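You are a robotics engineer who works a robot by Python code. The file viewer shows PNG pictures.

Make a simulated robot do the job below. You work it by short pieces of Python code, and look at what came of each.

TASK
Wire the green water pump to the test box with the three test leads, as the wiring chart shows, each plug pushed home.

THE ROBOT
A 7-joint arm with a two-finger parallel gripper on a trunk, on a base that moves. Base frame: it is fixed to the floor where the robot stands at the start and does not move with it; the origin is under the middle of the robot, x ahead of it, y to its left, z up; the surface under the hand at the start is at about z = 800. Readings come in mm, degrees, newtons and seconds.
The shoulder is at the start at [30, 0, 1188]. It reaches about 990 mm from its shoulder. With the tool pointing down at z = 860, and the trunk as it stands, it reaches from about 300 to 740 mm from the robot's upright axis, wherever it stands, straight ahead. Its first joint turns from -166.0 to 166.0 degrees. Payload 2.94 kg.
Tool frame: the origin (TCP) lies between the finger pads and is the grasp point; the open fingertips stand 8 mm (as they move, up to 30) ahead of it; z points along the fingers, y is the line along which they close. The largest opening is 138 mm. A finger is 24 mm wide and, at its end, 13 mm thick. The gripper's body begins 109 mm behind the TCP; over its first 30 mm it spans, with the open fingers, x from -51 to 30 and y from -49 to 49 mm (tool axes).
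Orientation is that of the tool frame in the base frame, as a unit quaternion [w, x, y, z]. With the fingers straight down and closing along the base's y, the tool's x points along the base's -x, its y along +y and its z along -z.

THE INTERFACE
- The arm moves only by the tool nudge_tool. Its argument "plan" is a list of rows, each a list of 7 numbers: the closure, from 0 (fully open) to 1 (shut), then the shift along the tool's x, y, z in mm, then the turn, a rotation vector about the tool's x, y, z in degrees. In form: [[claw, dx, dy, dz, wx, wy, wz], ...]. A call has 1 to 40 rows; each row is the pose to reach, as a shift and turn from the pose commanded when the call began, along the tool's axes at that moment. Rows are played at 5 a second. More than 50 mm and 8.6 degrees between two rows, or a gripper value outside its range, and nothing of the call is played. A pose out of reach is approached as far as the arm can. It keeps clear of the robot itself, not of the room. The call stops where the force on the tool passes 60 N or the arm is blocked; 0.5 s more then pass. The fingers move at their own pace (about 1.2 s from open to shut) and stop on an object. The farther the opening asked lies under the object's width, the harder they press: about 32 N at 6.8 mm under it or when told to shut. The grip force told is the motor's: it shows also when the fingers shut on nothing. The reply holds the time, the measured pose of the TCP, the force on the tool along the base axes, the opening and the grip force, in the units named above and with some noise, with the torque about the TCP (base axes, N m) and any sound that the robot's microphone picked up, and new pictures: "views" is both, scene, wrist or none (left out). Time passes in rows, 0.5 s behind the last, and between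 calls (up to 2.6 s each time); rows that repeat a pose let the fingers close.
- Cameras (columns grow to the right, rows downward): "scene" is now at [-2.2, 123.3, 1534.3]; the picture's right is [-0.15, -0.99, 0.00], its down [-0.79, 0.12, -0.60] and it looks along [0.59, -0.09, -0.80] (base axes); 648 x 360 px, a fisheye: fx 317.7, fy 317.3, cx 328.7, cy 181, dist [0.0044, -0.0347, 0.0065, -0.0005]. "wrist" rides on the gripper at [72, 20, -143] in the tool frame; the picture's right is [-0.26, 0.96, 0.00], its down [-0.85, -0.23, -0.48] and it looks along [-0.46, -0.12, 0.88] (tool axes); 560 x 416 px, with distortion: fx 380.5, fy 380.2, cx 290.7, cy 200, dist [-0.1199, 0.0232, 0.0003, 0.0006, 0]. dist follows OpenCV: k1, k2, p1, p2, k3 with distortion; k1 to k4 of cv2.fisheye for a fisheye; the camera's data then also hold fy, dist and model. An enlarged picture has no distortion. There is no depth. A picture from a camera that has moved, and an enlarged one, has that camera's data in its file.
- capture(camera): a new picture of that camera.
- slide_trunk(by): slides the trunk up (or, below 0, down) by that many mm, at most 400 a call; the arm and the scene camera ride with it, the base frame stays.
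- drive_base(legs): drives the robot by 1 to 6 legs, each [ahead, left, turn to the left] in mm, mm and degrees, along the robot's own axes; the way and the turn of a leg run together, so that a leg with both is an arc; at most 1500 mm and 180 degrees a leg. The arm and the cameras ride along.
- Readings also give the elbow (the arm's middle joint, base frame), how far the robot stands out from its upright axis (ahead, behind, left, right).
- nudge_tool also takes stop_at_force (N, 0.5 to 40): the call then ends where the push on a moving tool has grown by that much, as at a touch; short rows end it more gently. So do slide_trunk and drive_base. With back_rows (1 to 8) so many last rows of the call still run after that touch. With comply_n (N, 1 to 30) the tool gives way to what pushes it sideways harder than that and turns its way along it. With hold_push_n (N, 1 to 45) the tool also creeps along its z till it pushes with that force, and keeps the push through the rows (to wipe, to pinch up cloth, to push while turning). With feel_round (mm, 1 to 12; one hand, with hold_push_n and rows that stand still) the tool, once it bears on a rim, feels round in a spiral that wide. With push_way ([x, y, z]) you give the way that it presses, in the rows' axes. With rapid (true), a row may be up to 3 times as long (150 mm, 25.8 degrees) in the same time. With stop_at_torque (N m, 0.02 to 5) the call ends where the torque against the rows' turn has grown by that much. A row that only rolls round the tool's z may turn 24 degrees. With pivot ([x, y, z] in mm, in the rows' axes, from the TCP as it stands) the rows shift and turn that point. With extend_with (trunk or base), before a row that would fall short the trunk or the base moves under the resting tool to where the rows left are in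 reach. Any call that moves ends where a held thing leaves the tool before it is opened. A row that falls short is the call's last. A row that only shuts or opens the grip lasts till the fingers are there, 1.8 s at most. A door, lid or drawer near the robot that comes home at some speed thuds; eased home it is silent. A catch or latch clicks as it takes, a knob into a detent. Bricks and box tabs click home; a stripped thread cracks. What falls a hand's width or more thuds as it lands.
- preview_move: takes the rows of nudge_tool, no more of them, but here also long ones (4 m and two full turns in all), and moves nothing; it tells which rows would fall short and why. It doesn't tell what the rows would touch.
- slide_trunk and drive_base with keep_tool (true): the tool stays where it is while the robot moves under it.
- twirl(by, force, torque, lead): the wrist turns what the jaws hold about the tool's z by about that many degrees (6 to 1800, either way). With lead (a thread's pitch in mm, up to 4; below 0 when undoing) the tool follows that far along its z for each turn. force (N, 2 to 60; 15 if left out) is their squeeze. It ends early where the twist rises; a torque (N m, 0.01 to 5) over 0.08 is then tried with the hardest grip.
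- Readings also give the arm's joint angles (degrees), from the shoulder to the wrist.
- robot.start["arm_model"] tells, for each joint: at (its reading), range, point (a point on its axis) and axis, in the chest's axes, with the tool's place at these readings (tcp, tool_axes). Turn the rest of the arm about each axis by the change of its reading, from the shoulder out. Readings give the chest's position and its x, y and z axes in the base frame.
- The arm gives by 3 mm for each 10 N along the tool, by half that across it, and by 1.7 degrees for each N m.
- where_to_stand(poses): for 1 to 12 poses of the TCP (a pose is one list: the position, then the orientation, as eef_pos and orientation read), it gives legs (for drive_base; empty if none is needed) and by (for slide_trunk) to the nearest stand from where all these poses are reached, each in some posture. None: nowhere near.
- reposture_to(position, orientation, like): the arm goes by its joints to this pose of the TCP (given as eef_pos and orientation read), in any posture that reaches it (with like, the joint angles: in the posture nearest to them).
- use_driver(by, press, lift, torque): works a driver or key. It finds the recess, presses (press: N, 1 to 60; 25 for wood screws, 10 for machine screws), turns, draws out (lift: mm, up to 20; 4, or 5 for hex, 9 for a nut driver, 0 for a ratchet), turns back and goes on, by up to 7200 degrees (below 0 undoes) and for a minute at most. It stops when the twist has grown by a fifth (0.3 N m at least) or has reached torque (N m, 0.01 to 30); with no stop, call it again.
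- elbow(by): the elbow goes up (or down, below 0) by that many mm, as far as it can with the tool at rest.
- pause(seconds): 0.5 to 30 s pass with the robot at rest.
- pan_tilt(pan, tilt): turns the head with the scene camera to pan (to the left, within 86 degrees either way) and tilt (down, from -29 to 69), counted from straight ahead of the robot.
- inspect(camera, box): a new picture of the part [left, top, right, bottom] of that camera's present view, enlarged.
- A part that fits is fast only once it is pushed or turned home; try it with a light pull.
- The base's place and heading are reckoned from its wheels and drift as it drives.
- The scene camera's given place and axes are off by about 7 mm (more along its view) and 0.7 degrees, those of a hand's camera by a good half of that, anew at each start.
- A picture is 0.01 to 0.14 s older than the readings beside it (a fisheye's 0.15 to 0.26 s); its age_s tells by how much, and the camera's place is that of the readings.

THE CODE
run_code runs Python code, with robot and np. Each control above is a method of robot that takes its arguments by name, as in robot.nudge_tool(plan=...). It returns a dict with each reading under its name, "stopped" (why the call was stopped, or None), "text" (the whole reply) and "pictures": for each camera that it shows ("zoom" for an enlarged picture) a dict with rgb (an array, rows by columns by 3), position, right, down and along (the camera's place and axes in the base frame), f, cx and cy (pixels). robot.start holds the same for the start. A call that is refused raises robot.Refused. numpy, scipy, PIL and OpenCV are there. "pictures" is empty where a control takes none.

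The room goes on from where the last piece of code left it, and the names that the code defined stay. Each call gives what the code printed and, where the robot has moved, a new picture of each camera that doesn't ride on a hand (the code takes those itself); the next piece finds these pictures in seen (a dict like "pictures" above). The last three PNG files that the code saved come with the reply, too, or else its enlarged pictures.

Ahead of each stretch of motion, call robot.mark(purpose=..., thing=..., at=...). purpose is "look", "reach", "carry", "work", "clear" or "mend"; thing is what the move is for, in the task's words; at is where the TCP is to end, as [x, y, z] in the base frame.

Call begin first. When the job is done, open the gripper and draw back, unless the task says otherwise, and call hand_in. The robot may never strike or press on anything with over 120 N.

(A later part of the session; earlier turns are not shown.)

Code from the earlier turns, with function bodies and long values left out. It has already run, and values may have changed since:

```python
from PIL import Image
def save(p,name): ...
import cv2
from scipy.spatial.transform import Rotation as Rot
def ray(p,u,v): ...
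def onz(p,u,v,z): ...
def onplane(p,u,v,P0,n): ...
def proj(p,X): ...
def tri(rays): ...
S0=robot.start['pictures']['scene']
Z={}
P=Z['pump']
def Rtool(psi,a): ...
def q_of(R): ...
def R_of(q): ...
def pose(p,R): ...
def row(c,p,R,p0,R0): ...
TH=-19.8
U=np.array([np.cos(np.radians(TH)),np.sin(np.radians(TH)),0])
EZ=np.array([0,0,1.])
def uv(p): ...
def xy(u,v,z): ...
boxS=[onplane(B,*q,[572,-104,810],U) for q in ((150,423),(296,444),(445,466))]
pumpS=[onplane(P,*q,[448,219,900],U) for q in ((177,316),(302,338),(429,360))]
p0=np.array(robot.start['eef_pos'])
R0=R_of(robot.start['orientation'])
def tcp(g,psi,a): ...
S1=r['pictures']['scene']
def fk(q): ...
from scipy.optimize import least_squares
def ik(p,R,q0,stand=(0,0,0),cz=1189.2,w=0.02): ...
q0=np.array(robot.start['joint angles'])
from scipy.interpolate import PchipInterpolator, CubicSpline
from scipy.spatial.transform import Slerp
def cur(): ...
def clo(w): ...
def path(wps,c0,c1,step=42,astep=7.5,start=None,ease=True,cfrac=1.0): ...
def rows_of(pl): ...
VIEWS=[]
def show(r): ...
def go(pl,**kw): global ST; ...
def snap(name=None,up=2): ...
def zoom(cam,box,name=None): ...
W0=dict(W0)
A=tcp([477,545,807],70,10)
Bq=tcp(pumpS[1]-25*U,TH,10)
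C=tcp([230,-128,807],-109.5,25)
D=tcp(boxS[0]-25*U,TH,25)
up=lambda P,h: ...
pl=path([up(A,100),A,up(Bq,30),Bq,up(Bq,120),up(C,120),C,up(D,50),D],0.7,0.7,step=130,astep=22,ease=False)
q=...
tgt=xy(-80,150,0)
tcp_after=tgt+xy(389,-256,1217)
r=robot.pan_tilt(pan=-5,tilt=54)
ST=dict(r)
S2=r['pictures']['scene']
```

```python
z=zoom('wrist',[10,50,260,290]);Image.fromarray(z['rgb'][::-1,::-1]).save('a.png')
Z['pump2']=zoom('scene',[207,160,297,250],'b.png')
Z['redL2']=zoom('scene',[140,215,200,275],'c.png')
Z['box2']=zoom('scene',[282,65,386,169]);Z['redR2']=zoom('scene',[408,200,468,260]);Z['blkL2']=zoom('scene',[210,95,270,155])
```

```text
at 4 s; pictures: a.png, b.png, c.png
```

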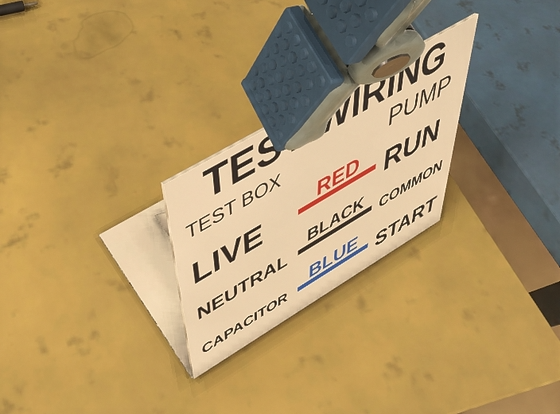

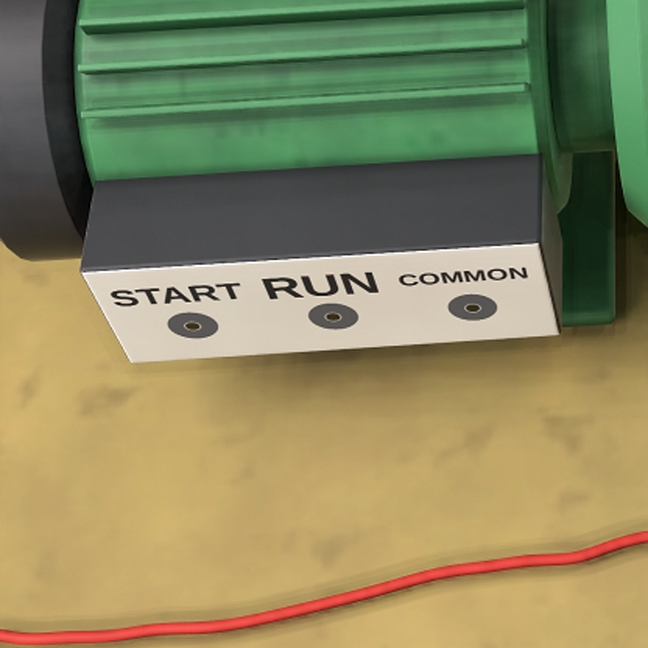

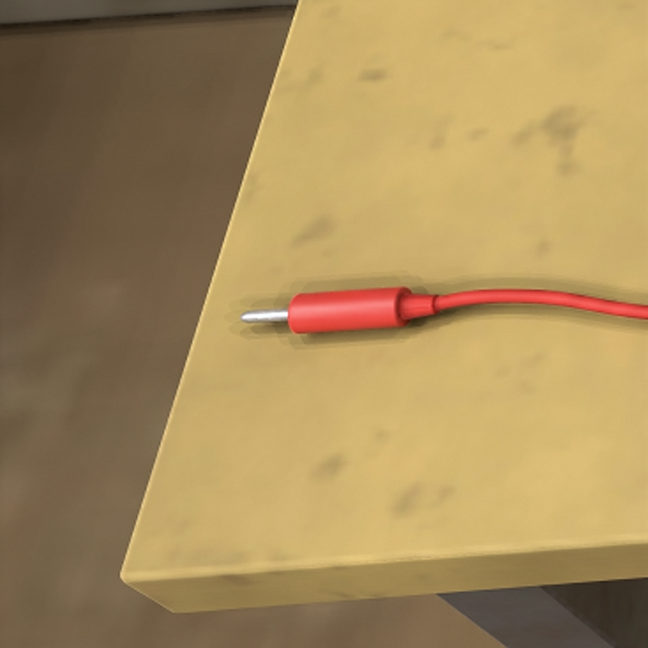

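```python
P2=Z['pump2']
for a,b in zip(((177,316),(302,338),(429,360),(76,243),(485,313)),((192,326),(333,317),(472,308),(82,270),(540,244))):
    X,e=tri([ray(P,*a),ray(P2,*b)]);print(uv(X),e)
print(uv(onz(Z['redL2'],241,318,807)),uv(onz(Z['redL2'],290,314,807)),uv(onz(Z['redL2'],405,306,807)))
A=tcp(xy(264,675,807),70,12)
robot.mark(purpose='reach',thing='red test lead, left plug',at=[float(v) for v in A[0]])
pl=path([(xy(290,330,1060),Rtool(5,12))],0,clo(45))
print(len(pl),robot.preview_move(plan=rows_of(pl))['text'])
go(pl)
w=snap('a.png')
```

```text
[352.1 496.2 852. ] [0.02310683061027569, 0.023106830610161676]
[350.9 442.7 853.4] [0.10480828850058184, 0.10480828850063423]
[350.9 390.2 853.2] [0.1872232029229275, 0.18722320292292388]
[353.  525.4 893. ] [0.3234636575092781, 0.3234636575094077]
[349.4 359.1 896.4] [0.5089519525404964, 0.5089519525404504]
[264.6 714.7 807. ] [264.7 699.2 807. ] [264.4 662.6 807. ]
13 would fall short: row 6, 7, 8, 9, 10, 11, 12, 13 (row 6: the arm would meet the robot's body; short by 40.0 mm and 2.0 degrees; another posture of the arm reaches the last pose; with extend_with the robot looks for a place from which the rows are in reach)
t 6.0 stop None p [ 308.1  -42.5 1155.9] uv [ 304.3   64.4 1155.9] psi -10.0 lean 4.3 roll 0.5 F [-0.9, 0.4, 0.4] w 93.3 0.1 q [8.1, -2.9, -7.2, 118.9, 2.1, 60.3, -25.8]
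["out of reach, approached as far as the arm can: row 6 (row 6: the arm would meet the robot's body; short by 40.0 mm and 2.0 degrees)", "joints allow a turn about the tool's z of: [200.0, -140.0]"]
at 6 s; pictures: scene, a.png
```

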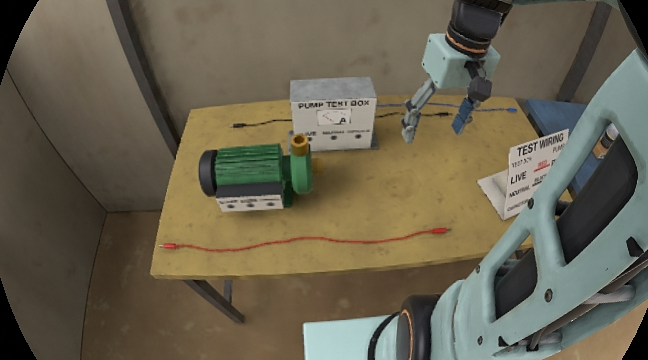

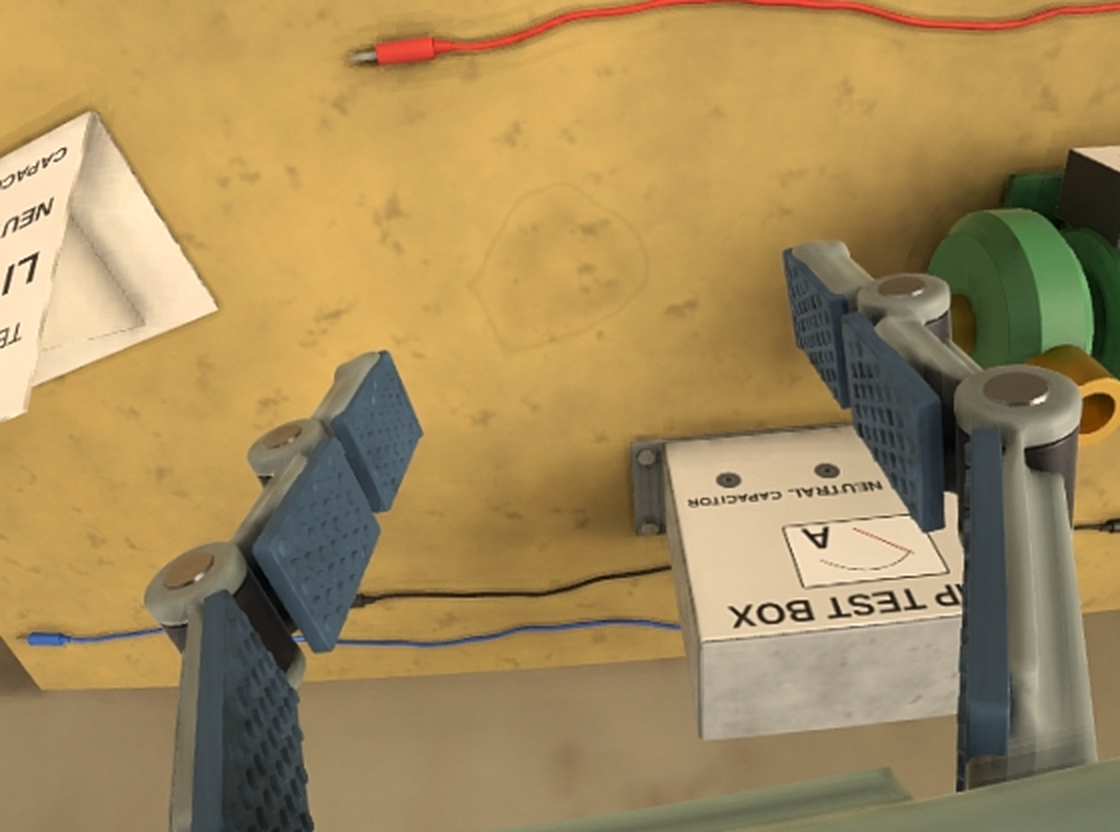

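```python
def ok(pl):
    t=robot.preview_move(plan=rows_of(pl))['text']
    if not t.startswith('every row'): print('PREVIEW:',t)
    return t.startswith('every row')
c0=clo(93.3)
for wps in ([(xy(330,160,1060),Rtool(-3,8)),(xy(305,350,1020),Rtool(10,12))],[(xy(370,150,1060),Rtool(-3,8)),(xy(330,350,1030),Rtool(10,12))],[(xy(340,110,1040),Rtool(-3,8)),(xy(320,350,990),Rtool(10,12))]):
    pl=path(wps,c0,clo(45))
    pl2=path([(xy(264,660,900),Rtool(70,12)),A],clo(45),clo(45),start=wps[-1])
    print(len(pl),ok(pl),ok(pl+pl2))
```

```text
10 True True
11 True True
11 True True
at 6 s; pictures: scene
```

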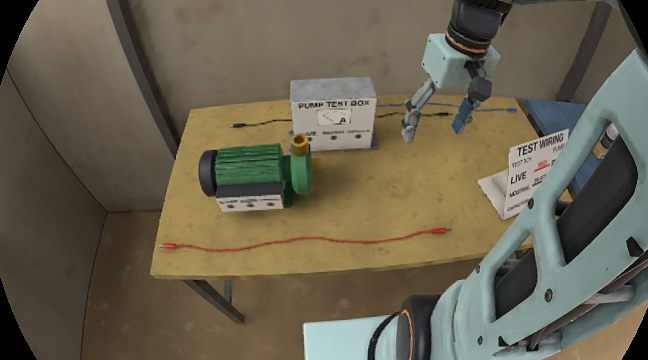

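```python
pl=path([(xy(325,160,1060),Rtool(-3,8)),(xy(290,380,990),Rtool(10,12))],c0,clo(45))
if ok(pl):
    go(pl); w=snap('a.png')
```

```text
t 8.8 stop None p [403.  259.6 990.1] uv [291.2 380.8 990.1] psi 9.7 lean 12.2 roll -0.2 F [0.0, -0.3, 0.4] w 44.9 0.0 q [-28.0, 15.4, 7.4, 130.4, -8.7, 22.3, 13.3]
["joints allow a turn about the tool's z of: [230.0, -240.0]"]
at 9 s; pictures: scene, a.png
```

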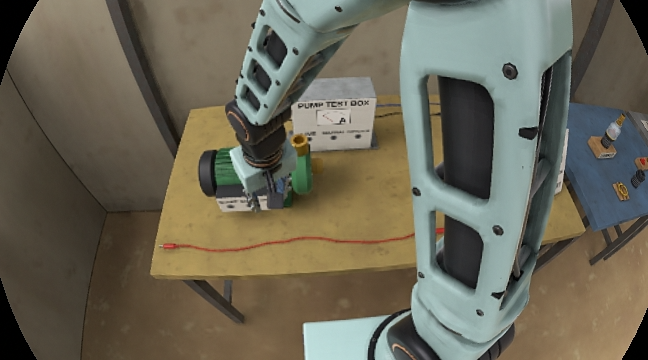

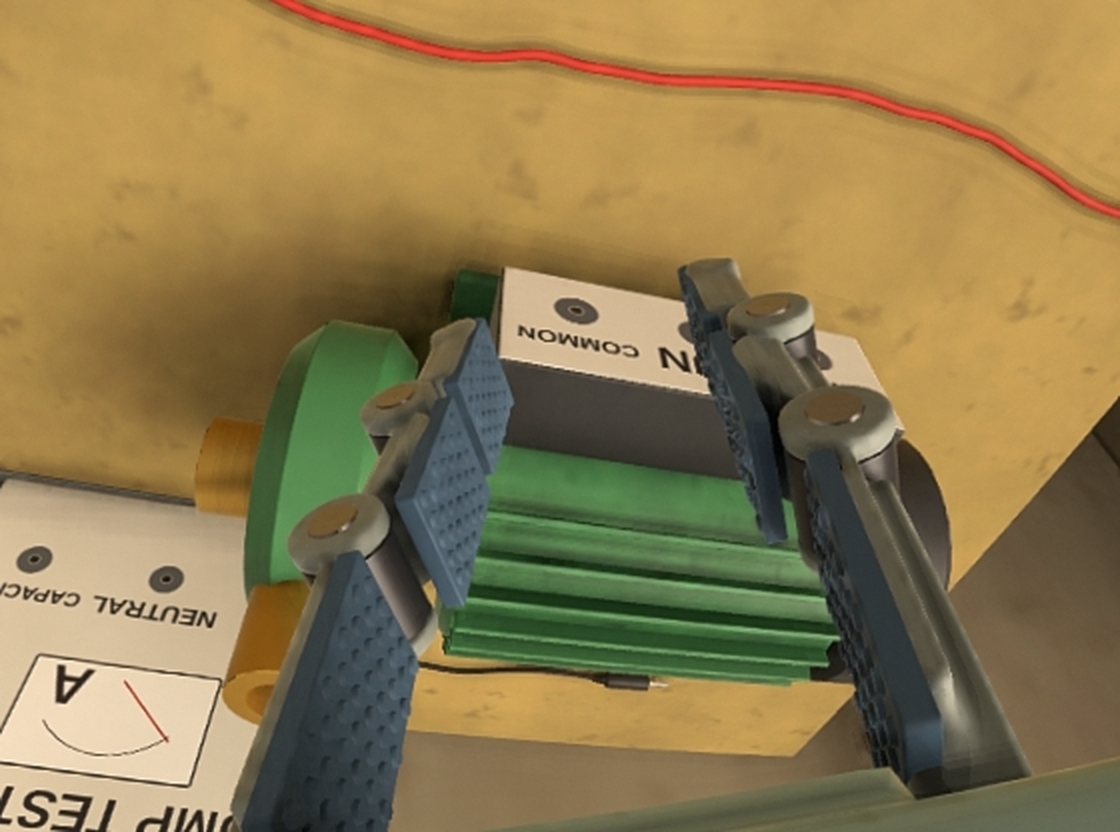

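```python
Z['w3pump']=zoom('wrist',[215,110,385,236],'a.png');Z['w3box']=zoom('wrist',[0,230,150,342],'b.png')
Z['w3s']=zoom('scene',[207,160,297,250])
pl=path([(xy(266,655,905),Rtool(70,12))],clo(45),clo(36))
if ok(pl):
    go(pl); w=snap('c.png')
```

```text
t 11.3 stop None p [470.1 527.8 905. ] uv [263.5 655.8 905. ] psi 70.5 lean 12.0 roll 0.1 F [-0.8, -0.6, 0.1] w 36.3 0.0 q [-37.2, 49.9, 25.5, 90.9, -21.8, 34.0, -20.1]
["joints allow a turn about the tool's z of: [250.0, -180.0]"]
at 11 s; pictures: scene, a.png, b.png, c.png
```

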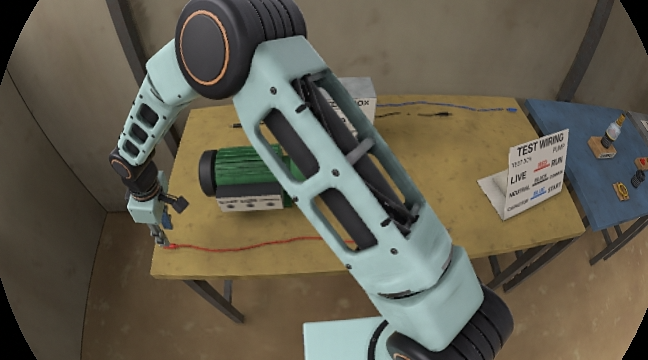

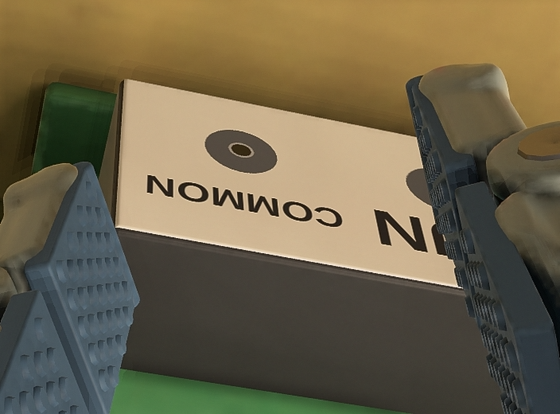

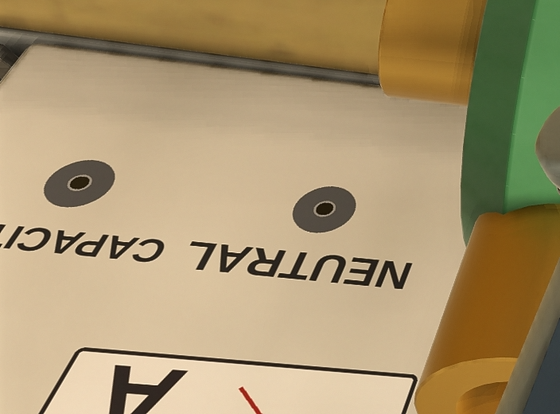

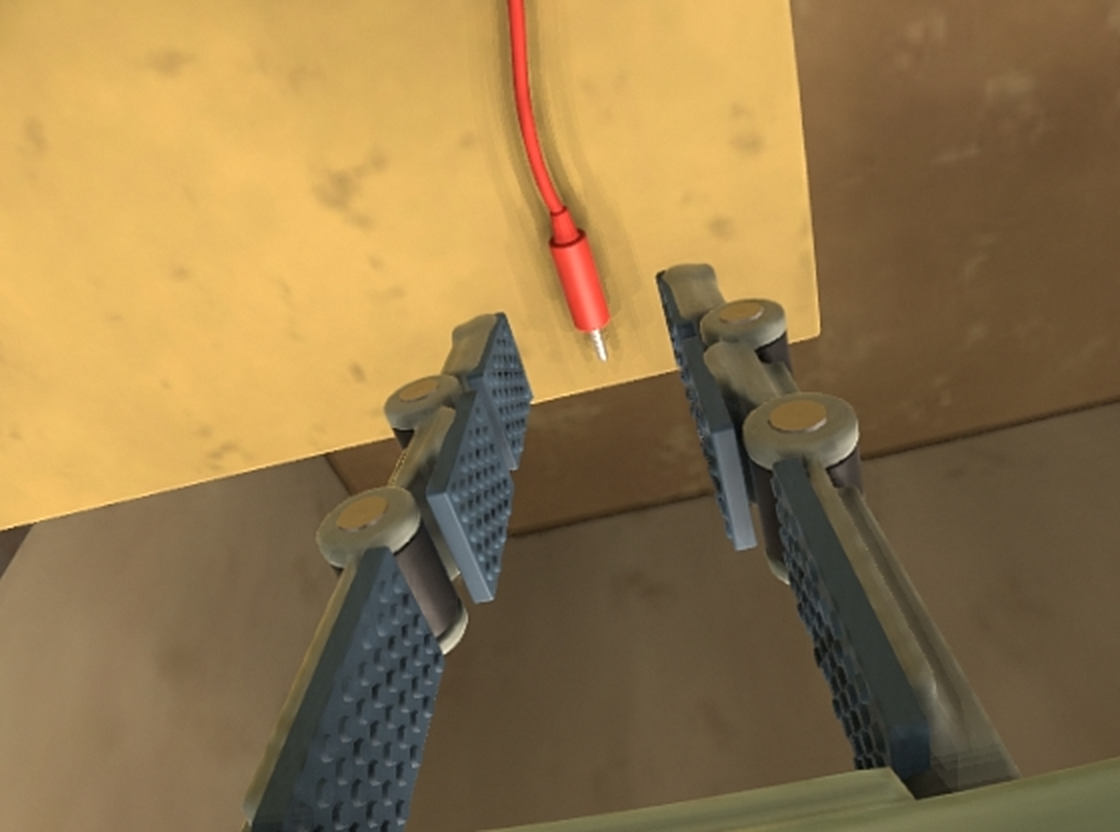

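```python
Z['w4']=zoom('wrist',[215,95,385,221],'a.png')
Z['s4']=zoom('scene',[132,208,202,278],'b.png')
save(Z['box2'],'c.png')
print(Z['s4']['position'],Z['redL2']['position'],Z['w3s']['position'])
```

```text
[  17.7  289.1 1533.4] [  17.8  289.1 1533.4] [  17.8  289.4 1533.4]
at 11 s; pictures: a.png, b.png, c.png
```

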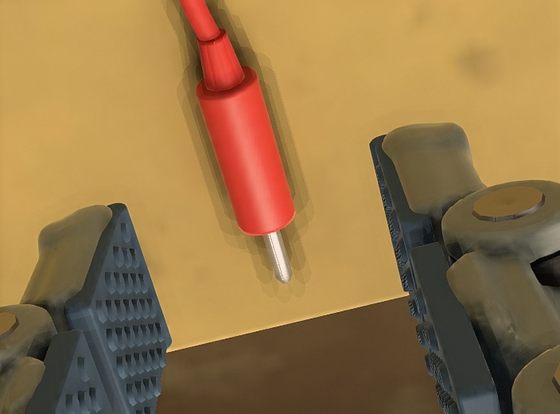

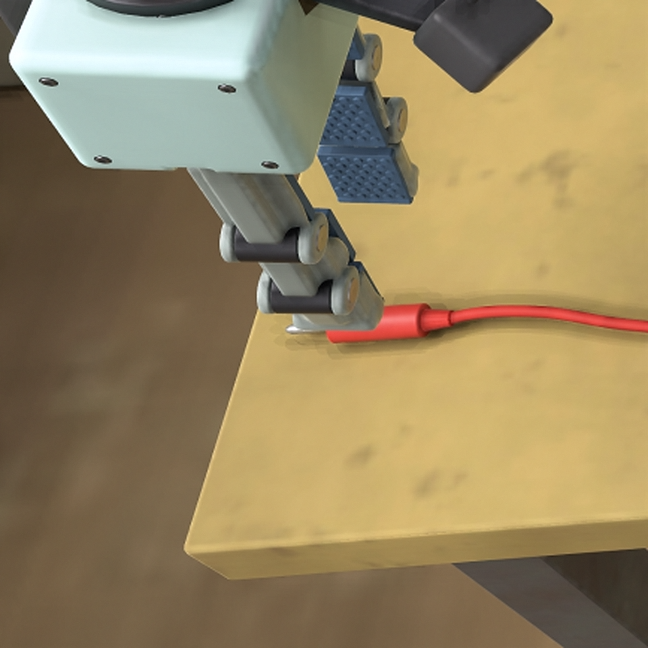

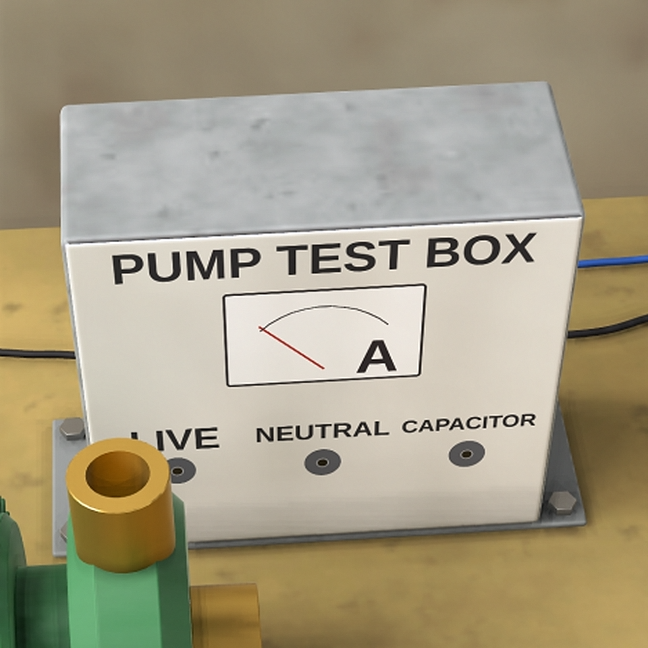

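```python
save(Z['redR2'],'a.png');save(Z['blkL2'],'b.png');save(Z['w3s'],'c.png')
```

```text
at 11 s; pictures: a.png, b.png, c.png
```

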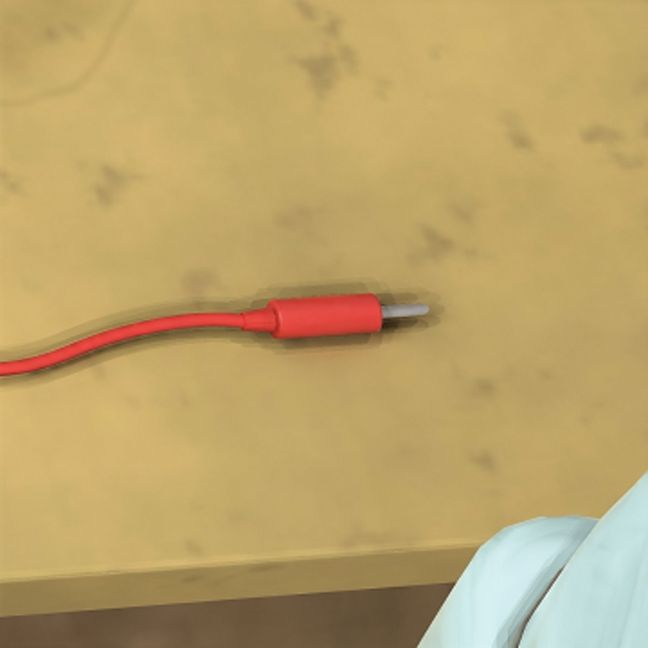

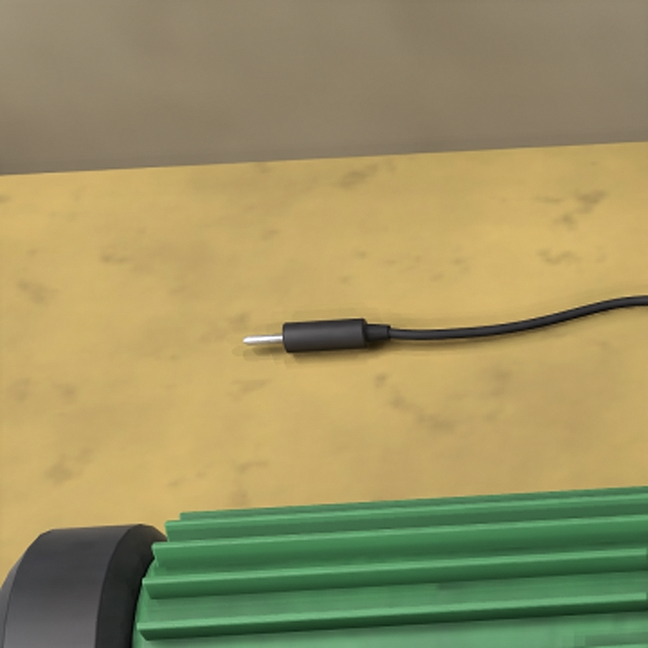

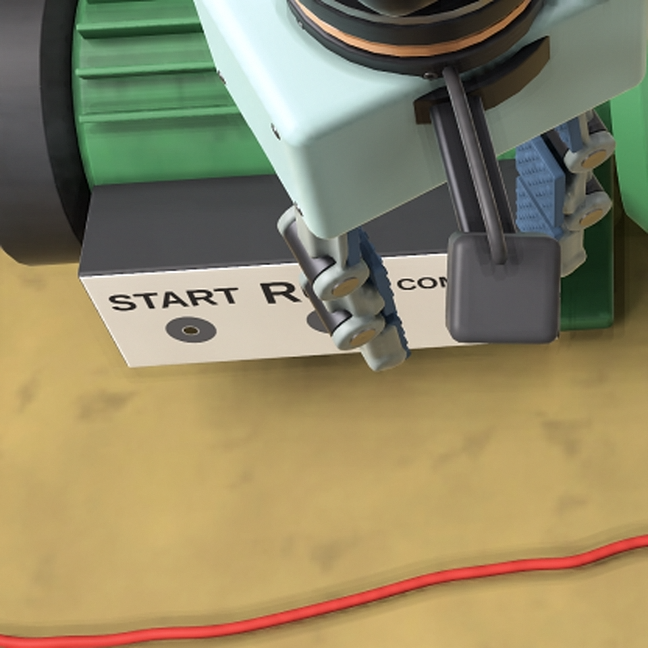

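```python
def h(x,y): return ((x-.5)/2,(y-.5)/2)
OBS=[]
def add(cam,p,d,sig=1.0):
    for k,q in d.items(): OBS.append((cam,p,k,q,sig))
add('w',VIEWS[1],dict(redR=h(625,42),boltF=h(905,389),boltB=h(908,463),topFR=h(1043,518),topBR=h(1035,630),blkR=h(578,587),blueR=h(283,665),tBR=h(303,717),chA=h(499,298),chB=h(387,124)),0.8)
add('w',VIEWS[2],dict(redR=h(351,60),boltF=h(647,457),boltB=h(650,527),topFR=h(701,642),topBR=h(701,740),CAP=h(728,480),NEU=h(827,471),chA=h(217,309),chB=h(92,112),tBR=h(42,690),blueR=h(17,639),teBR=h(1073,148)),0.8)
add('w',Z['w3pump'],dict(COM=(241,151),teBR=(125,79),teTR=(116,227)),1.5)
add('w',Z['w3box'],dict(CAP=(79,183),NEU=(324,209)),1.5)
add('w',VIEWS[3],dict(blkL=h(668,684),teBL=h(858,337)),0.8)
add('w',Z['w4'],dict(redL=(285,283)),2);add('w',VIEWS[4],dict(tFL=h(819,335)),1)
add('s',Z['box2'],dict(NEU=(322,462),CAP=(466,454),topFR=(582,215),topBR=(547,82),boltF=(563,501)),3)
add('s',Z['pump2'],dict(COM=(472,308),teBR=(560,334),teTR=(540,244),teBL=(132,362)),3)
add('s',Z['redL2'],dict(redL=(241,318),tFL=(122,577)),4);add('s',Z['s4'],dict(redL=(287,330),tFL=(186,547)),3)
add('s',Z['redR2'],dict(redR=(429,309)),4);add('s',Z['blkL2'],dict(blkL=(243,340)),4)
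PADS=[('w',Z['w4'],36.3,1,-1,(125,204),2.5),('w',Z['w4'],36.3,-1,-1,(172,343),2.5),('w',Z['w4'],36.3,1,1,(370,140),2.5),('s',Z['s4'],36.3,-1,-1,(338,202),2.5),('s',Z['s4'],36.3,1,-1,(411,203),2.5),
('w',Z['w3pump'],44.9,1,-1,(90,163),2.5),('w',Z['w3pump'],44.9,-1,-1,(139,297),2.5),('w',Z['w3pump'],44.9,1,1,(406,81),2.5),
('w',VIEWS[2],93.3,1,-1,h(386,351),1),('w',VIEWS[2],93.3,-1,-1,h(423,434),1),('w',VIEWS[2],93.3,1,1,h(783,250),1),
('w',VIEWS[1],138,1,-1,h(278,404),1),('w',VIEWS[1],138,-1,-1,h(324,487),1),('w',VIEWS[1],138,1,1,h(909,247),1),('w',VIEWS[1],138,-1,1,h(916,352),1)]
def camR(p): return np.column_stack([p['right'],p['down'],p['along']])
def fix(p,c):
    R=camR(p);q=dict(p);R2=R@Rot.from_rotvec(np.radians(c[3:])).as_matrix()
    q['position']=np.array(p['position'])+R@c[:3];q['right'],q['down'],q['along']=R2.T;return q
def bundle(OBS,PADS,verbose=True):
    names=sorted({o[2] for o in OBS});ws=sorted({o[2] for o in PADS})
    X0=[tri([ray(o[1],*o[3]) for o in OBS if o[2]==n])[0] for n in names]
    x0=np.r_[np.zeros(12),12,0,[25]*len(ws),np.ravel(X0)]
    k=14+len(ws)
    def f(x):
        C=dict(w=x[:6],s=x[6:12]);X=dict(zip(names,x[k:].reshape(-1,3)));zt=dict(zip(ws,x[14:k]))
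        r=[(proj(fix(p,C[c]),X[n])-q)/s for c,p,n,q,s in OBS]
        r+=[(proj(fix(p,C[c]),p['tp']+p['tR']@[sx*x[12],sy*(w/2+x[13]),zt[w]])-q)/s for c,p,w,sx,sy,q,s in PADS]
        return np.r_[np.ravel(r),x[:3]/4,x[3:6]/.4,x[6:9]/7,x[9:12]/.7,(x[12]-12)/1,x[13]/1]
    s=least_squares(f,x0,loss='soft_l1');x=s.x
    cov=np.linalg.inv(s.jac.T@s.jac);sd=np.sqrt(np.diag(cov))
    if verbose:
        print('w',np.round(x[:6],2).tolist(),np.round(sd[:6],2).tolist());print('s',np.round(x[6:12],2).tolist(),np.round(sd[6:12],2).tolist());print('hw',x[12:14],dict(zip(ws,np.round(x[14:k],1))),sd[14:k])
        for i,n in enumerate(names): print(n,uv(x[k+3*i:k+3*i+3]),sd[k+3*i:k+3*i+3])
        rr=s.fun[:2*(len(OBS)+len(PADS))].reshape(-1,2);print('rms',np.sqrt((rr**2).mean()),[(o[0],o[2],np.round(e,1).tolist()) for o,e in zip(OBS+PADS,rr) if np.abs(e).max()>1.5])
    return x[:6],x[6:12],dict(zip(names,x[k:].reshape(-1,3)))
CW,CS,PT=bundle(OBS,PADS)
```

```text
code19:35: RuntimeWarning: invalid value encountered in sqrt
  cov=np.linalg.inv(s.jac.T@s.jac);sd=np.sqrt(np.diag(cov))
w [-1.17, 1.78, 0.99, 0.05, -0.3, -0.15] [0.75, 1.92, 3.02, 0.24, 0.22, 0.1]
s [-5.68, 2.11, 8.11, 0.71, -0.51, -0.15] [5.39, 5.17, 3.12, 0.36, 0.34, 0.14]
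hw [11.8  0.2] {36.3: np.float64(22.0), 44.9: np.float64(23.9), 93.3: np.float64(19.6), 138: np.float64(5.5)} [4.  4.1 4.  3.8]
CAP [575.3 150.1 860.5] [2.3 1.8 4. ]
COM [346.3 397.6 875.6] [27.2  1.  41.4]
NEU [575.2 222.7 860.6] [2.2 1.7 3.8]
blkL [716.2 570.9 807.7] [11.9  2.   7.8]
blkR [  91.3  -43.2 1530.1] [nan nan nan]
blueR [ 757.  -555.2  804.2] [ 5.9 10.   9.4]
boltB [658.6  93.7 810.8] [5.9 2.3 7.1]
boltF [583.   94.6 812.8] [3.4 2.1 4.9]
chA [ 425.4 -204.3  805.1] [2.7 3.3 6.9]
chB [ 279.7 -240.6  807.3] [2.1 2.9 6.5]
redL [272.5 725.  807.1] [1.5 2.3 5. ]
redR [272.4 -67.3 806.1] [1.8 1.8 4.7]
tBR [ 840.6 -573.1  803.1] [ 7.2 11.3  9.9]
tFL [191.9 740.3 801.8] [0.9 1.9 4.1]
teBL [349.5 529.8 846.6] [3.9 1.9 6.1]
teBR [355.3 371.  838.6] [2.  0.8 3.8]
teTR [367.7 372.7 884.2] [21.4  4.5 28.9]
topBR [ 669.3  109.  1006.6] [4.  1.8 4.4]
topFR [ 572.6  109.1 1006.2] [2.9 1.5 4.1]
rms 0.9294716803899242 [('w', 36.3, [3.6, -0.1]), ('w', 36.3, [3.6, -0.1]), ('w', 36.3, [5.1, 0.1]), ('w', 44.9, [-1.6, -1.4]), ('w', 44.9, [-1.5, 0.4]), ('w', 44.9, [-5.4, 0.2])]
at 11 s; pictures: none, as the robot has not moved
```

```python
np.set_printoptions(precision=2,suppress=True)
for p in VIEWS+[Z['w3pump'],Z['w4']]:
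    Rc=p['tR'].T@camR(p)
    print(p['tR'].T@(p['position']-p['tp']),np.degrees(Rot.from_matrix(Rc@ (VIEWS[0]['tR'].T@camR(VIEWS[0])).T).as_rotvec()),p['age_s'])
print(ST['orientation'],ST['eef_pos'])
r=robot.capture(camera='wrist');print(r['text'],r['taken'].keys() if hasattr(r['taken'],'keys') else r['taken'])
for i in range(3):
    p=robot.capture(camera='wrist')['pictures']['wrist'];print(p['position'].tolist(),p['right'].tolist())
```

```text
[  72.2   19.3 -141.1] [0. 0. 0.] 0.102
[  72.61   19.65 -141.24] [-0.03  0.24 -0.06] 0.083
[  72.26   19.61 -141.6 ] [0.03 0.12 0.01] 0.076
[  72.38   19.94 -142.79] [-0.15  0.07 -0.18] 0.1
[  72.96   18.24 -143.91] [0.14 0.09 0.03] 0.089
[  72.38   19.94 -142.79] [-0.15  0.07 -0.18] 0.1
[  72.96   18.24 -143.91] [0.14 0.09 0.03] 0.089
[0.085, -0.574, 0.812, 0.061] [470.1, 527.8, 905.0]
taken 
[419.3, 438.3, 1030.6] [-0.8236, 0.5647, 0.0535]
[419.3, 438.3, 1030.6] [-0.8236, 0.5647, 0.0535]
[419.3, 438.3, 1030.6] [-0.8236, 0.5647, 0.0535]
at 11 s; pictures: none, as the robot has not moved
```

```python
r=robot.pause(seconds=0.5);ST=dict(r);show(r)
p=robot.capture(camera='wrist')['pictures']['wrist'];tp,tR=cur()
print(p['position'].tolist(),tR.T@(p['position']-tp),np.degrees(Rot.from_matrix(tR.T@camR(p)@ (VIEWS[0]['tR'].T@camR(VIEWS[0])).T).as_rotvec()))
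a,b,_=fk(r['joint angles']);print(np.array(r['chest position'])+np.array(r['chest axes']).T@a, r['chest position'],r['chest axes'])
```

```text
t 11.8 stop None p [470.3 527.4 905.2] uv [263.85 655.53 905.2 ] psi 70.3 lean 12.0 roll -0.2 F [0.0, 0.3, -0.6] w 36.3 0.1 q [-37.1, 49.8, 25.4, 91.1, -21.8, 33.8, -20.0]
['mean force: [-0.24, 0.25, -0.15]']
[418.5, 436.3, 1029.6] [  75.16   17.8  -143.15] [-0.1  -0.11  0.09]
[471.49 525.91 907.2 ] [-22.6, 167.5, 1188.6] [[0.9428, -0.3334, 0.0], [0.3334, 0.9428, 0.0], [0.0, 0.0, 1.0]]
at 12 s; pictures: scene
```

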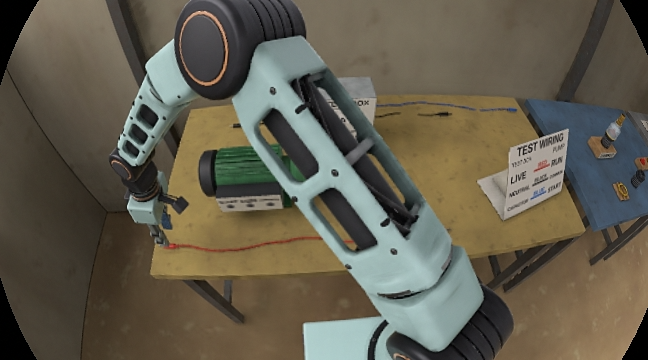

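```python
z2=zoom('wrist',[215,95,385,221],'a.png')
def shift(a,b,box):
    l,t,r_,b_=box
    A=cv2.cvtColor(a,cv2.COLOR_RGB2GRAY).astype(np.float32);Bm=cv2.cvtColor(b,cv2.COLOR_RGB2GRAY).astype(np.float32)
    m=cv2.matchTemplate(Bm,A[t:b_,l:r_],cv2.TM_CCOEFF_NORMED);_,s,_,(x,y)=cv2.minMaxLoc(m)
    dx=(m[y,x+1]-m[y,x-1])/(2*(2*m[y,x]-m[y,x+1]-m[y,x-1]));dy=(m[y+1,x]-m[y-1,x])/(2*(2*m[y,x]-m[y+1,x]-m[y-1,x]))
    return x+dx-l,y+dy-t,s
print('plug',shift(Z['w4']['rgb'],z2['rgb'],(185,30,310,300)),'pad',shift(Z['w4']['rgb'],z2['rgb'],(360,115,540,300)))
X=onz(Z['w4'],285,283,807)
print('pred by cam',proj(z2,X)-[285,283])
CP=np.array([72.3,19.6,-142.5]);CR=VIEWS[0]['tR'].T@camR(VIEWS[0])
def viatool(p):
    q=dict(p);q['position']=p['tp']+p['tR']@CP;q['right'],q['down'],q['along']=(p['tR']@CR).T;return q
X=onz(viatool(Z['w4']),285,283,807)
print('pred by tool',proj(viatool(z2),X)-[285,283], z2['f'])
```

```text
plug (np.float32(0.9641571), np.float32(-0.66379166), 0.9943698048591614) pad (np.float32(-0.01940918), np.float32(-0.084732056), 0.9972096681594849)
pred by cam [3.88 6.39]
pred by tool [ 4.42 -0.22] 1229.5
at 12 s; pictures: a.png
```

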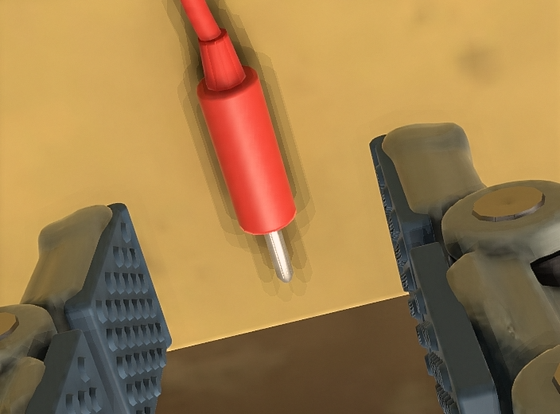

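```python
def key(c,p): return (c,)+(tuple(np.round(p['tp'],1)) if c=='w' else tuple(np.round(p['position'],1)))
def wcam(p,c,d=np.zeros(6)):
    tR=p['tR']@Rot.from_rotvec(np.radians(d[3:])).as_matrix();tp=p['tp']+d[:3]
    q=dict(p);q['position']=tp+tR@(CP+c[:3]);q['right'],q['down'],q['along']=(tR@CR@Rot.from_rotvec(np.radians(c[3:])).as_matrix()).T;q['tp'],q['tR']=tp,tR;return q
def bundle(OBS,PADS,extra=None,verbose=True):
    names=sorted({o[2] for o in OBS if sum(a[2]==o[2] for a in OBS)>1});OBS=[o for o in OBS if o[2] in names];ws=sorted({o[2] for o in PADS})
    keys=sorted({key(o[0],o[1]) for o in OBS+PADS})
    X0=[tri([ray(o[1],*o[3]) for o in OBS if o[2]==n])[0] for n in names]
    k0=14+len(ws);k=k0+6*len(keys)
    x0=np.r_[np.zeros(12),12,0,[25]*len(ws),np.zeros(6*len(keys)),np.ravel(X0)]
    sg=np.ravel([[.5]*3+[.15]*3 if kk[0]=='w' else [1]*3+[.1]*3 for kk in keys])
    pre=[]
    for o in OBS+PADS:
        p=o[1];q=o[3] if len(o)==5 else o[5];d=camR(p).T@ray(p,*q)[1];pre.append((d[:2]/d[2],p['f']/o[-1],key(o[0],p)))
    rep={key(o[0],o[1]):o[1] for o in OBS+PADS}
    def f(x):
        X=dict(zip(names,x[k:].reshape(-1,3)));zt=dict(zip(ws,x[14:k0]));D=dict(zip(keys,x[k0:k].reshape(-1,6)))
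        C={kk:(wcam(rep[kk],x[:6],D[kk]) if kk[0]=='w' else fix(rep[kk],x[6:12]+D[kk])) for kk in keys}
        CM={kk:camR(C[kk]).T for kk in keys};r=[]
        for o,(n,w,kk) in zip(OBS+PADS,pre):
            c=C[kk]
            if len(o)==5: Y=X[o[2]]
            else:
                b=c if o[0]=='w' else o[1]
                Y=b['tp']+b['tR']@[o[3]*x[12],o[4]*(o[2]/2+x[13]),zt[o[2]]]
            y=CM[kk]@(Y-c['position']);r.append((y[:2]/y[2]-n)*w)
        return np.r_[np.ravel(r),x[:3]/3,x[3:6]/.4,x[6:9]/7,x[9:12]/.7,(x[12]-12)/.5,x[13]/.5,x[k0:k]/sg,extra(X,zt) if extra else []]
    s=least_squares(f,x0,loss='soft_l1',f_scale=1.5,x_scale='jac');x=s.x
    sd=np.sqrt(np.abs(np.diag(np.linalg.pinv(s.jac.T@s.jac))))
    if verbose:
        print('w',x[:6],sd[:6]);print('s',x[6:12],sd[6:12]);print('hw',x[12:14],ws,x[14:k0],sd[14:k0])
        for i,n in enumerate(names):
            if not n.startswith('_'): print(n,uv(x[k+3*i:k+3*i+3]),sd[k+3*i:k+3*i+3])
        rr=s.fun[:2*(len(OBS)+len(PADS))].reshape(-1,2);print('rms',np.sqrt((rr**2).mean()),[(o[0],o[2],np.round(e,1).tolist()) for o,e in zip(OBS+PADS,rr) if np.abs(e).max()>1.8])
    return x[:6],x[6:12],dict(zip(names,x[k:].reshape(-1,3))),dict(zip(keys,x[k0:k].reshape(-1,6)))
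def ex(X,zt):
    r=[(X[n][2]-X['tFL'][2]-7)/1 for n in('redL','redR','blkL','blueR')]+[(X['tBR'][2]-X['tFL'][2])/1.5]
    r+=[(X[n]-X['teBR'])@U/.7 for n in('COM','teTR','teBL')]+[(X['teBL'][2]-X['teBR'][2])/.5,(X['CAP'][2]-X['NEU'][2])/.3,(zt[138]-8)/1.5]
    return r
CW,CS,PT,DD=bundle(OBS,PADS,ex)
```

```text
w [-0.92 -1.63  2.32  0.2  -0.29 -0.29] [0.71 0.68 1.64 0.22 0.2  0.11]
s [-5.06  1.34  8.71  0.55 -0.49 -0.31] [4.17 3.88 2.24 0.3  0.28 0.15]
hw [11.92  0.53] [36.3, 44.9, 93.3, 138] [27.59 27.48 22.64  7.09] [1.72 1.77 1.69 1.49]
CAP [572.26 150.19 860.37] [2.16 1.62 2.51]
COM [353.2  398.64 862.05] [1.96 0.7  3.  ]
NEU [572.03 222.33 860.38] [2.25 1.38 2.51]
blkL [713.83 568.87 805.96] [4.92 1.89 2.72]
blueR [ 755.62 -552.22  805.9 ] [3.78 5.96 2.72]
boltB [660.38  94.65 806.21] [6.41 2.29 7.29]
boltF [582.38  94.68 810.93] [3.55 1.96 4.44]
chA [ 425.57 -204.88  803.52] [2.38 3.42 5.88]
chB [ 279.64 -241.06  807.  ] [1.98 2.96 5.39]
redL [270.09 723.48 806.02] [1.3  1.53 2.66]
redR [271.83 -67.93 805.97] [1.63 1.49 2.6 ]
tBR [ 845.57 -576.15  799.05] [4.48 6.78 2.92]
tFL [190.11 739.79 799.01] [1.04 1.65 2.53]
teBL [352.7  531.53 839.06] [2.18 1.2  2.88]
teBR [353.19 369.44 839.19] [1.76 0.77 2.86]
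teTR [353.2  369.45 901.06] [1.88 0.7  2.73]
topBR [ 669.38  109.78 1004.37] [3.64 1.72 3.07]
topFR [ 572.22  109.58 1004.28] [2.76 1.39 2.81]
rms 0.44987240521328153 [('w', 44.9, [-1.8, 0.6])]
at 12 s; pictures: none, as the robot has not moved
```

```python
def wc(p): return wcam(p,CW,DD.get(key('w',p),np.zeros(6)))
def sc(p): return fix(p,CS+DD.get(key('s',p),np.zeros(6)))
def redmask(rgb):
    a=rgb.astype(float);return (a[...,0]>1.9*a[...,1])&(a[...,0]>70)
def ortho(p,c,d,z,L=50,Wd=22,s=8):
    """picture of the plane at height z around c, with d pointing right"""
    d=np.array(d)/np.linalg.norm(d);n=np.cross(d,EZ)
    a,b=np.meshgrid(np.arange(-L,L,1/s),np.arange(-Wd,Wd,1/s))
    X=np.array([c[0],c[1],z])+a[...,None]*d+b[...,None]*n-p['position']
    y=X@camR(p);xx,yy=y[...,0]/y[...,2],y[...,1]/y[...,2]
    if p.get('model')=='radial':
        k=p['dist'];r2=xx**2+yy**2;g=1+k[0]*r2+k[1]*r2**2;xx,yy=xx*g+2*k[2]*xx*yy+k[3]*(r2+2*xx**2),yy*g+k[2]*(r2+2*yy**2)+2*k[3]*xx*yy
    im=cv2.remap(p['rgb'],(p['cx']+p['f']*xx).astype(np.float32),(p['cy']+p.get('fy',p['f'])*yy).astype(np.float32),cv2.INTER_CUBIC)
    im=np.ascontiguousarray(im)
    for t in range(-L,L,10): cv2.line(im,(int((t+L)*s),0),(int((t+L)*s),12),(0,0,255),1);cv2.putText(im,str(t),(int((t+L)*s)+2,24),0,.4,(0,0,255))
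    cv2.line(im,(0,Wd*s),(2*L*s,Wd*s),(0,255,255),1)
    for t in(-7,7): cv2.line(im,(0,(Wd+t)*s),(2*L*s,(Wd+t)*s),(255,255,255),1)
    cv2.line(im,(L*s,0),(L*s,2*Wd*s),(0,255,255),1)
    return im
c=wc(z2);T=onz(c,286,282,806);Bk=onz(c,211,38,806);d=(T-Bk)/np.linalg.norm(T-Bk)
print(uv(T),uv(Bk),np.degrees(np.arctan2(d[1],d[0])))
im=np.vstack([ortho(c,T-38*d,d,806),ortho(sc(Z['redL2']),T-38*d,d,806)]);Image.fromarray(im).save('a.png')
```

```text
[270.63 722.91 806.  ] [270.66 661.13 806.  ] 70.22705628224108
at 12 s; pictures: a.png
```

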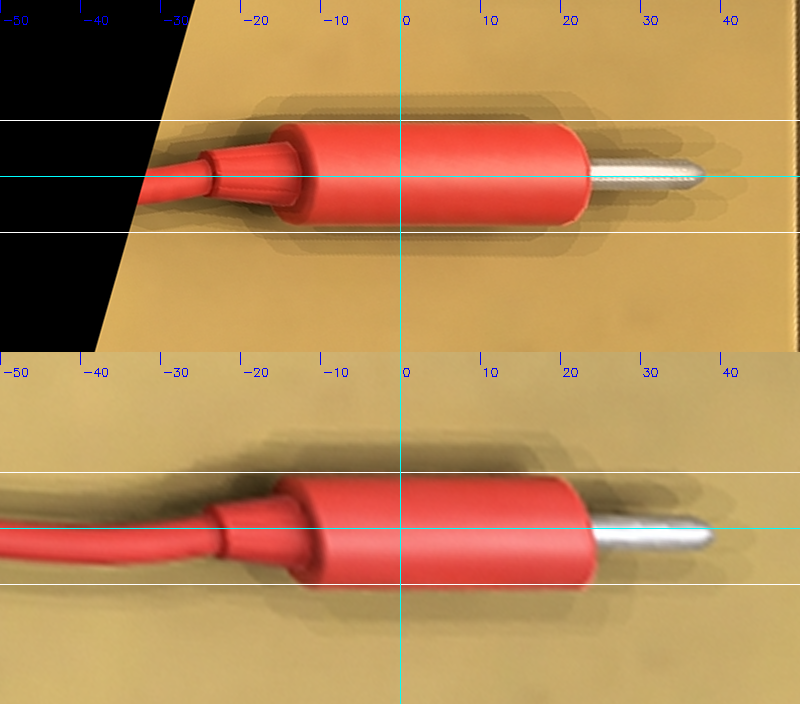

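```python
Gp=T-38*d;Gp[2]=805.5;Rg=Rtool(70.2,10);pg=Gp-24.6*Rg[:,2];print(pg,uv(pg))
robot.mark(purpose='reach',thing='red test lead, left plug',at=[float(v) for v in pg])
pl=path([(pg+[0,0,35],Rg),(pg+[0,0,6],Rg)],clo(36),clo(28),step=25)
if ok(pl):
    go(pl);w=snap()
    Z['w5']=zoom('wrist',[215,85,405,226],'a.png');Z['s5']=zoom('scene',[132,208,202,278],'b.png')
    Image.fromarray(ortho(wc(Z['w5']),Gp,d,805.5)).save('c.png')
```

```text
[485.21 548.72 829.73] [270.65 680.64 829.73]
t 13.4 stop None p [485.4 547.2 836.8] uv [271.35 679.27 836.8 ] psi 70.2 lean 10.3 roll 0.3 F [0.2, -0.3, -0.4] w 27.8 0.0 q [-41.5, 60.8, 22.5, 81.1, -23.4, 34.2, -19.4]
["joints allow a turn about the tool's z of: [240.0, -180.0]"]
at 13 s; pictures: scene, a.png, b.png, c.png
```

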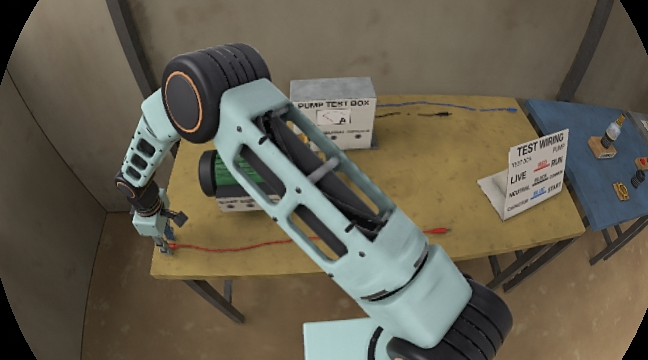

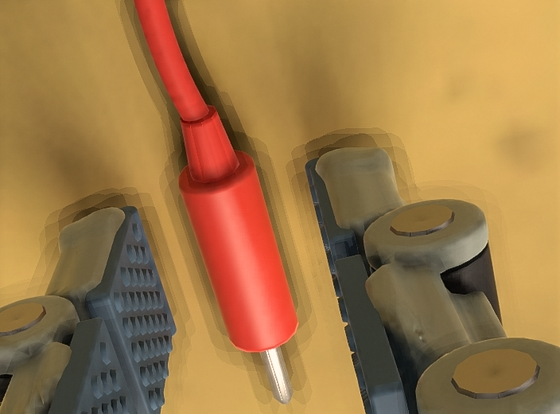

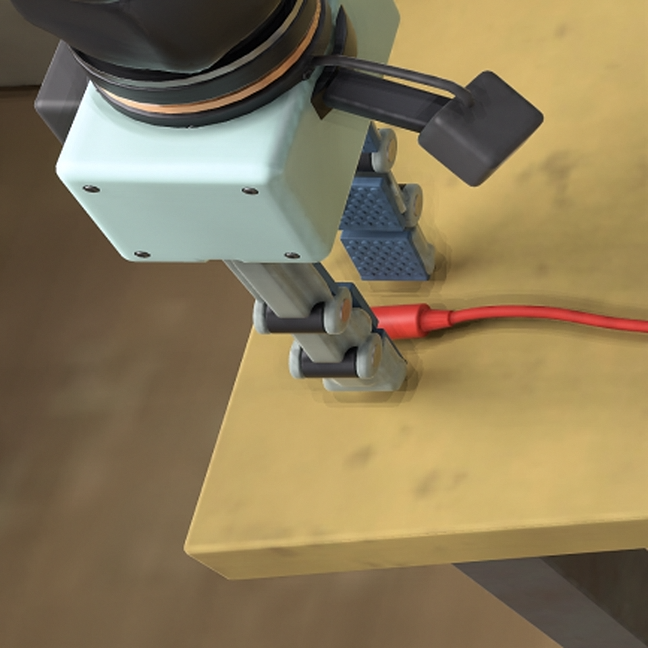

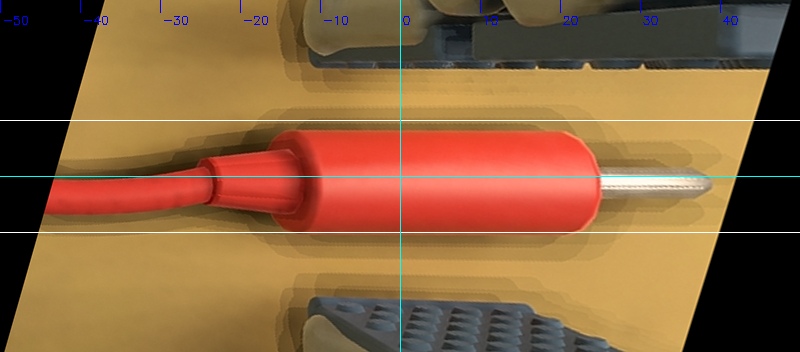

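```python
p,R=cur();cg=clo(28)
tgt=pg+0.6*U+0.5*d
pl=[(cg,np.r_[tgt[:2],z],Rg) for z in (834.5,832.8,831.5,830.5,829.5,828.5,827.5,826.5,825.5)]+[(cg,np.r_[tgt[:2],826.7],Rg)]
r=go(pl,stop_at_force=2.5,back_rows=1);print(r['text'])
```

```text
t 15.6 stop None p [486.5 549.9 832.5] uv [271.47 682.19 832.5 ] psi 70.4 lean 10.4 roll -0.0 F [-0.2, -1.5, -0.9] w 27.8 0.1 q [-42.3, 61.3, 21.9, 80.7, -23.7, 33.7, -18.8]
["joints allow a turn about the tool's z of: [240.0, -180.0]", 'a touch in row 6; it went on from row 10']
t: 15.6
eef_pos: [486.5, 549.9, 832.5]
orientation: [0.074, -0.574, 0.814, 0.052]
wrist_force: [-0.2, -1.5, -0.9]
ft_torque: [0.01, -0.01, -0.03]
gripper_width: 27.8
gripper_force: 0.1
joint angles: [-42.3, 61.3, 21.9, 80.7, -23.7, 33.7, -18.8]
elbow: [305.4, 298.9, 1333.8]
joints allow a turn about the tool's z of: [240.0, -180.0]
a touch in row 6; it went on from row 10
trunk travel left (down, up): [-408.0, 45.0]
robot x, y, heading: [-21.5, 167.1, -19.4]
stands out: [399.0, 283.0, 559.0, 283.0]
chest position: [-22.7, 167.5, 1188.6]
chest axes: [[0.9428, -0.3334, 0.0], [0.3334, 0.9428, 0.0], [0.0, 0.0, 1.0]]
head pan, tilt: [-5.0, 54.0]
at 16 s; pictures: scene
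```

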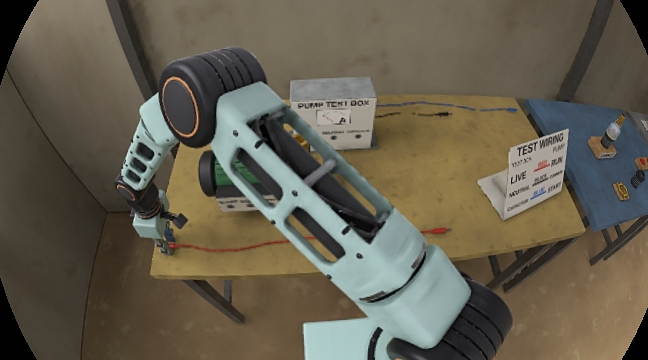

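```python
Z['w6']=zoom('wrist',[215,85,405,226],'a.png');snap()
p,R=cur()
r=go([(1.0,p,R)])
Z['w7']=zoom('wrist',[215,85,405,226],'b.png');snap()
Z['s7']=zoom('scene',[140,215,200,275],'c.png')
```

```text
t 16.4 stop None p [486.5 549.9 832.5] uv [271.47 682.19 832.5 ] psi 70.5 lean 9.6 roll -0.1 F [-0.6, 0.1, 0.1] w 12.8 31.9 q [-42.6, 61.5, 21.8, 80.1, -23.7, 34.5, -18.8]
['mean force: [0.13, -0.14, -0.14]', "joints allow a turn about the tool's z of: [240.0, -180.0]"]
at 16 s; pictures: scene, a.png, b.png, c.png
```

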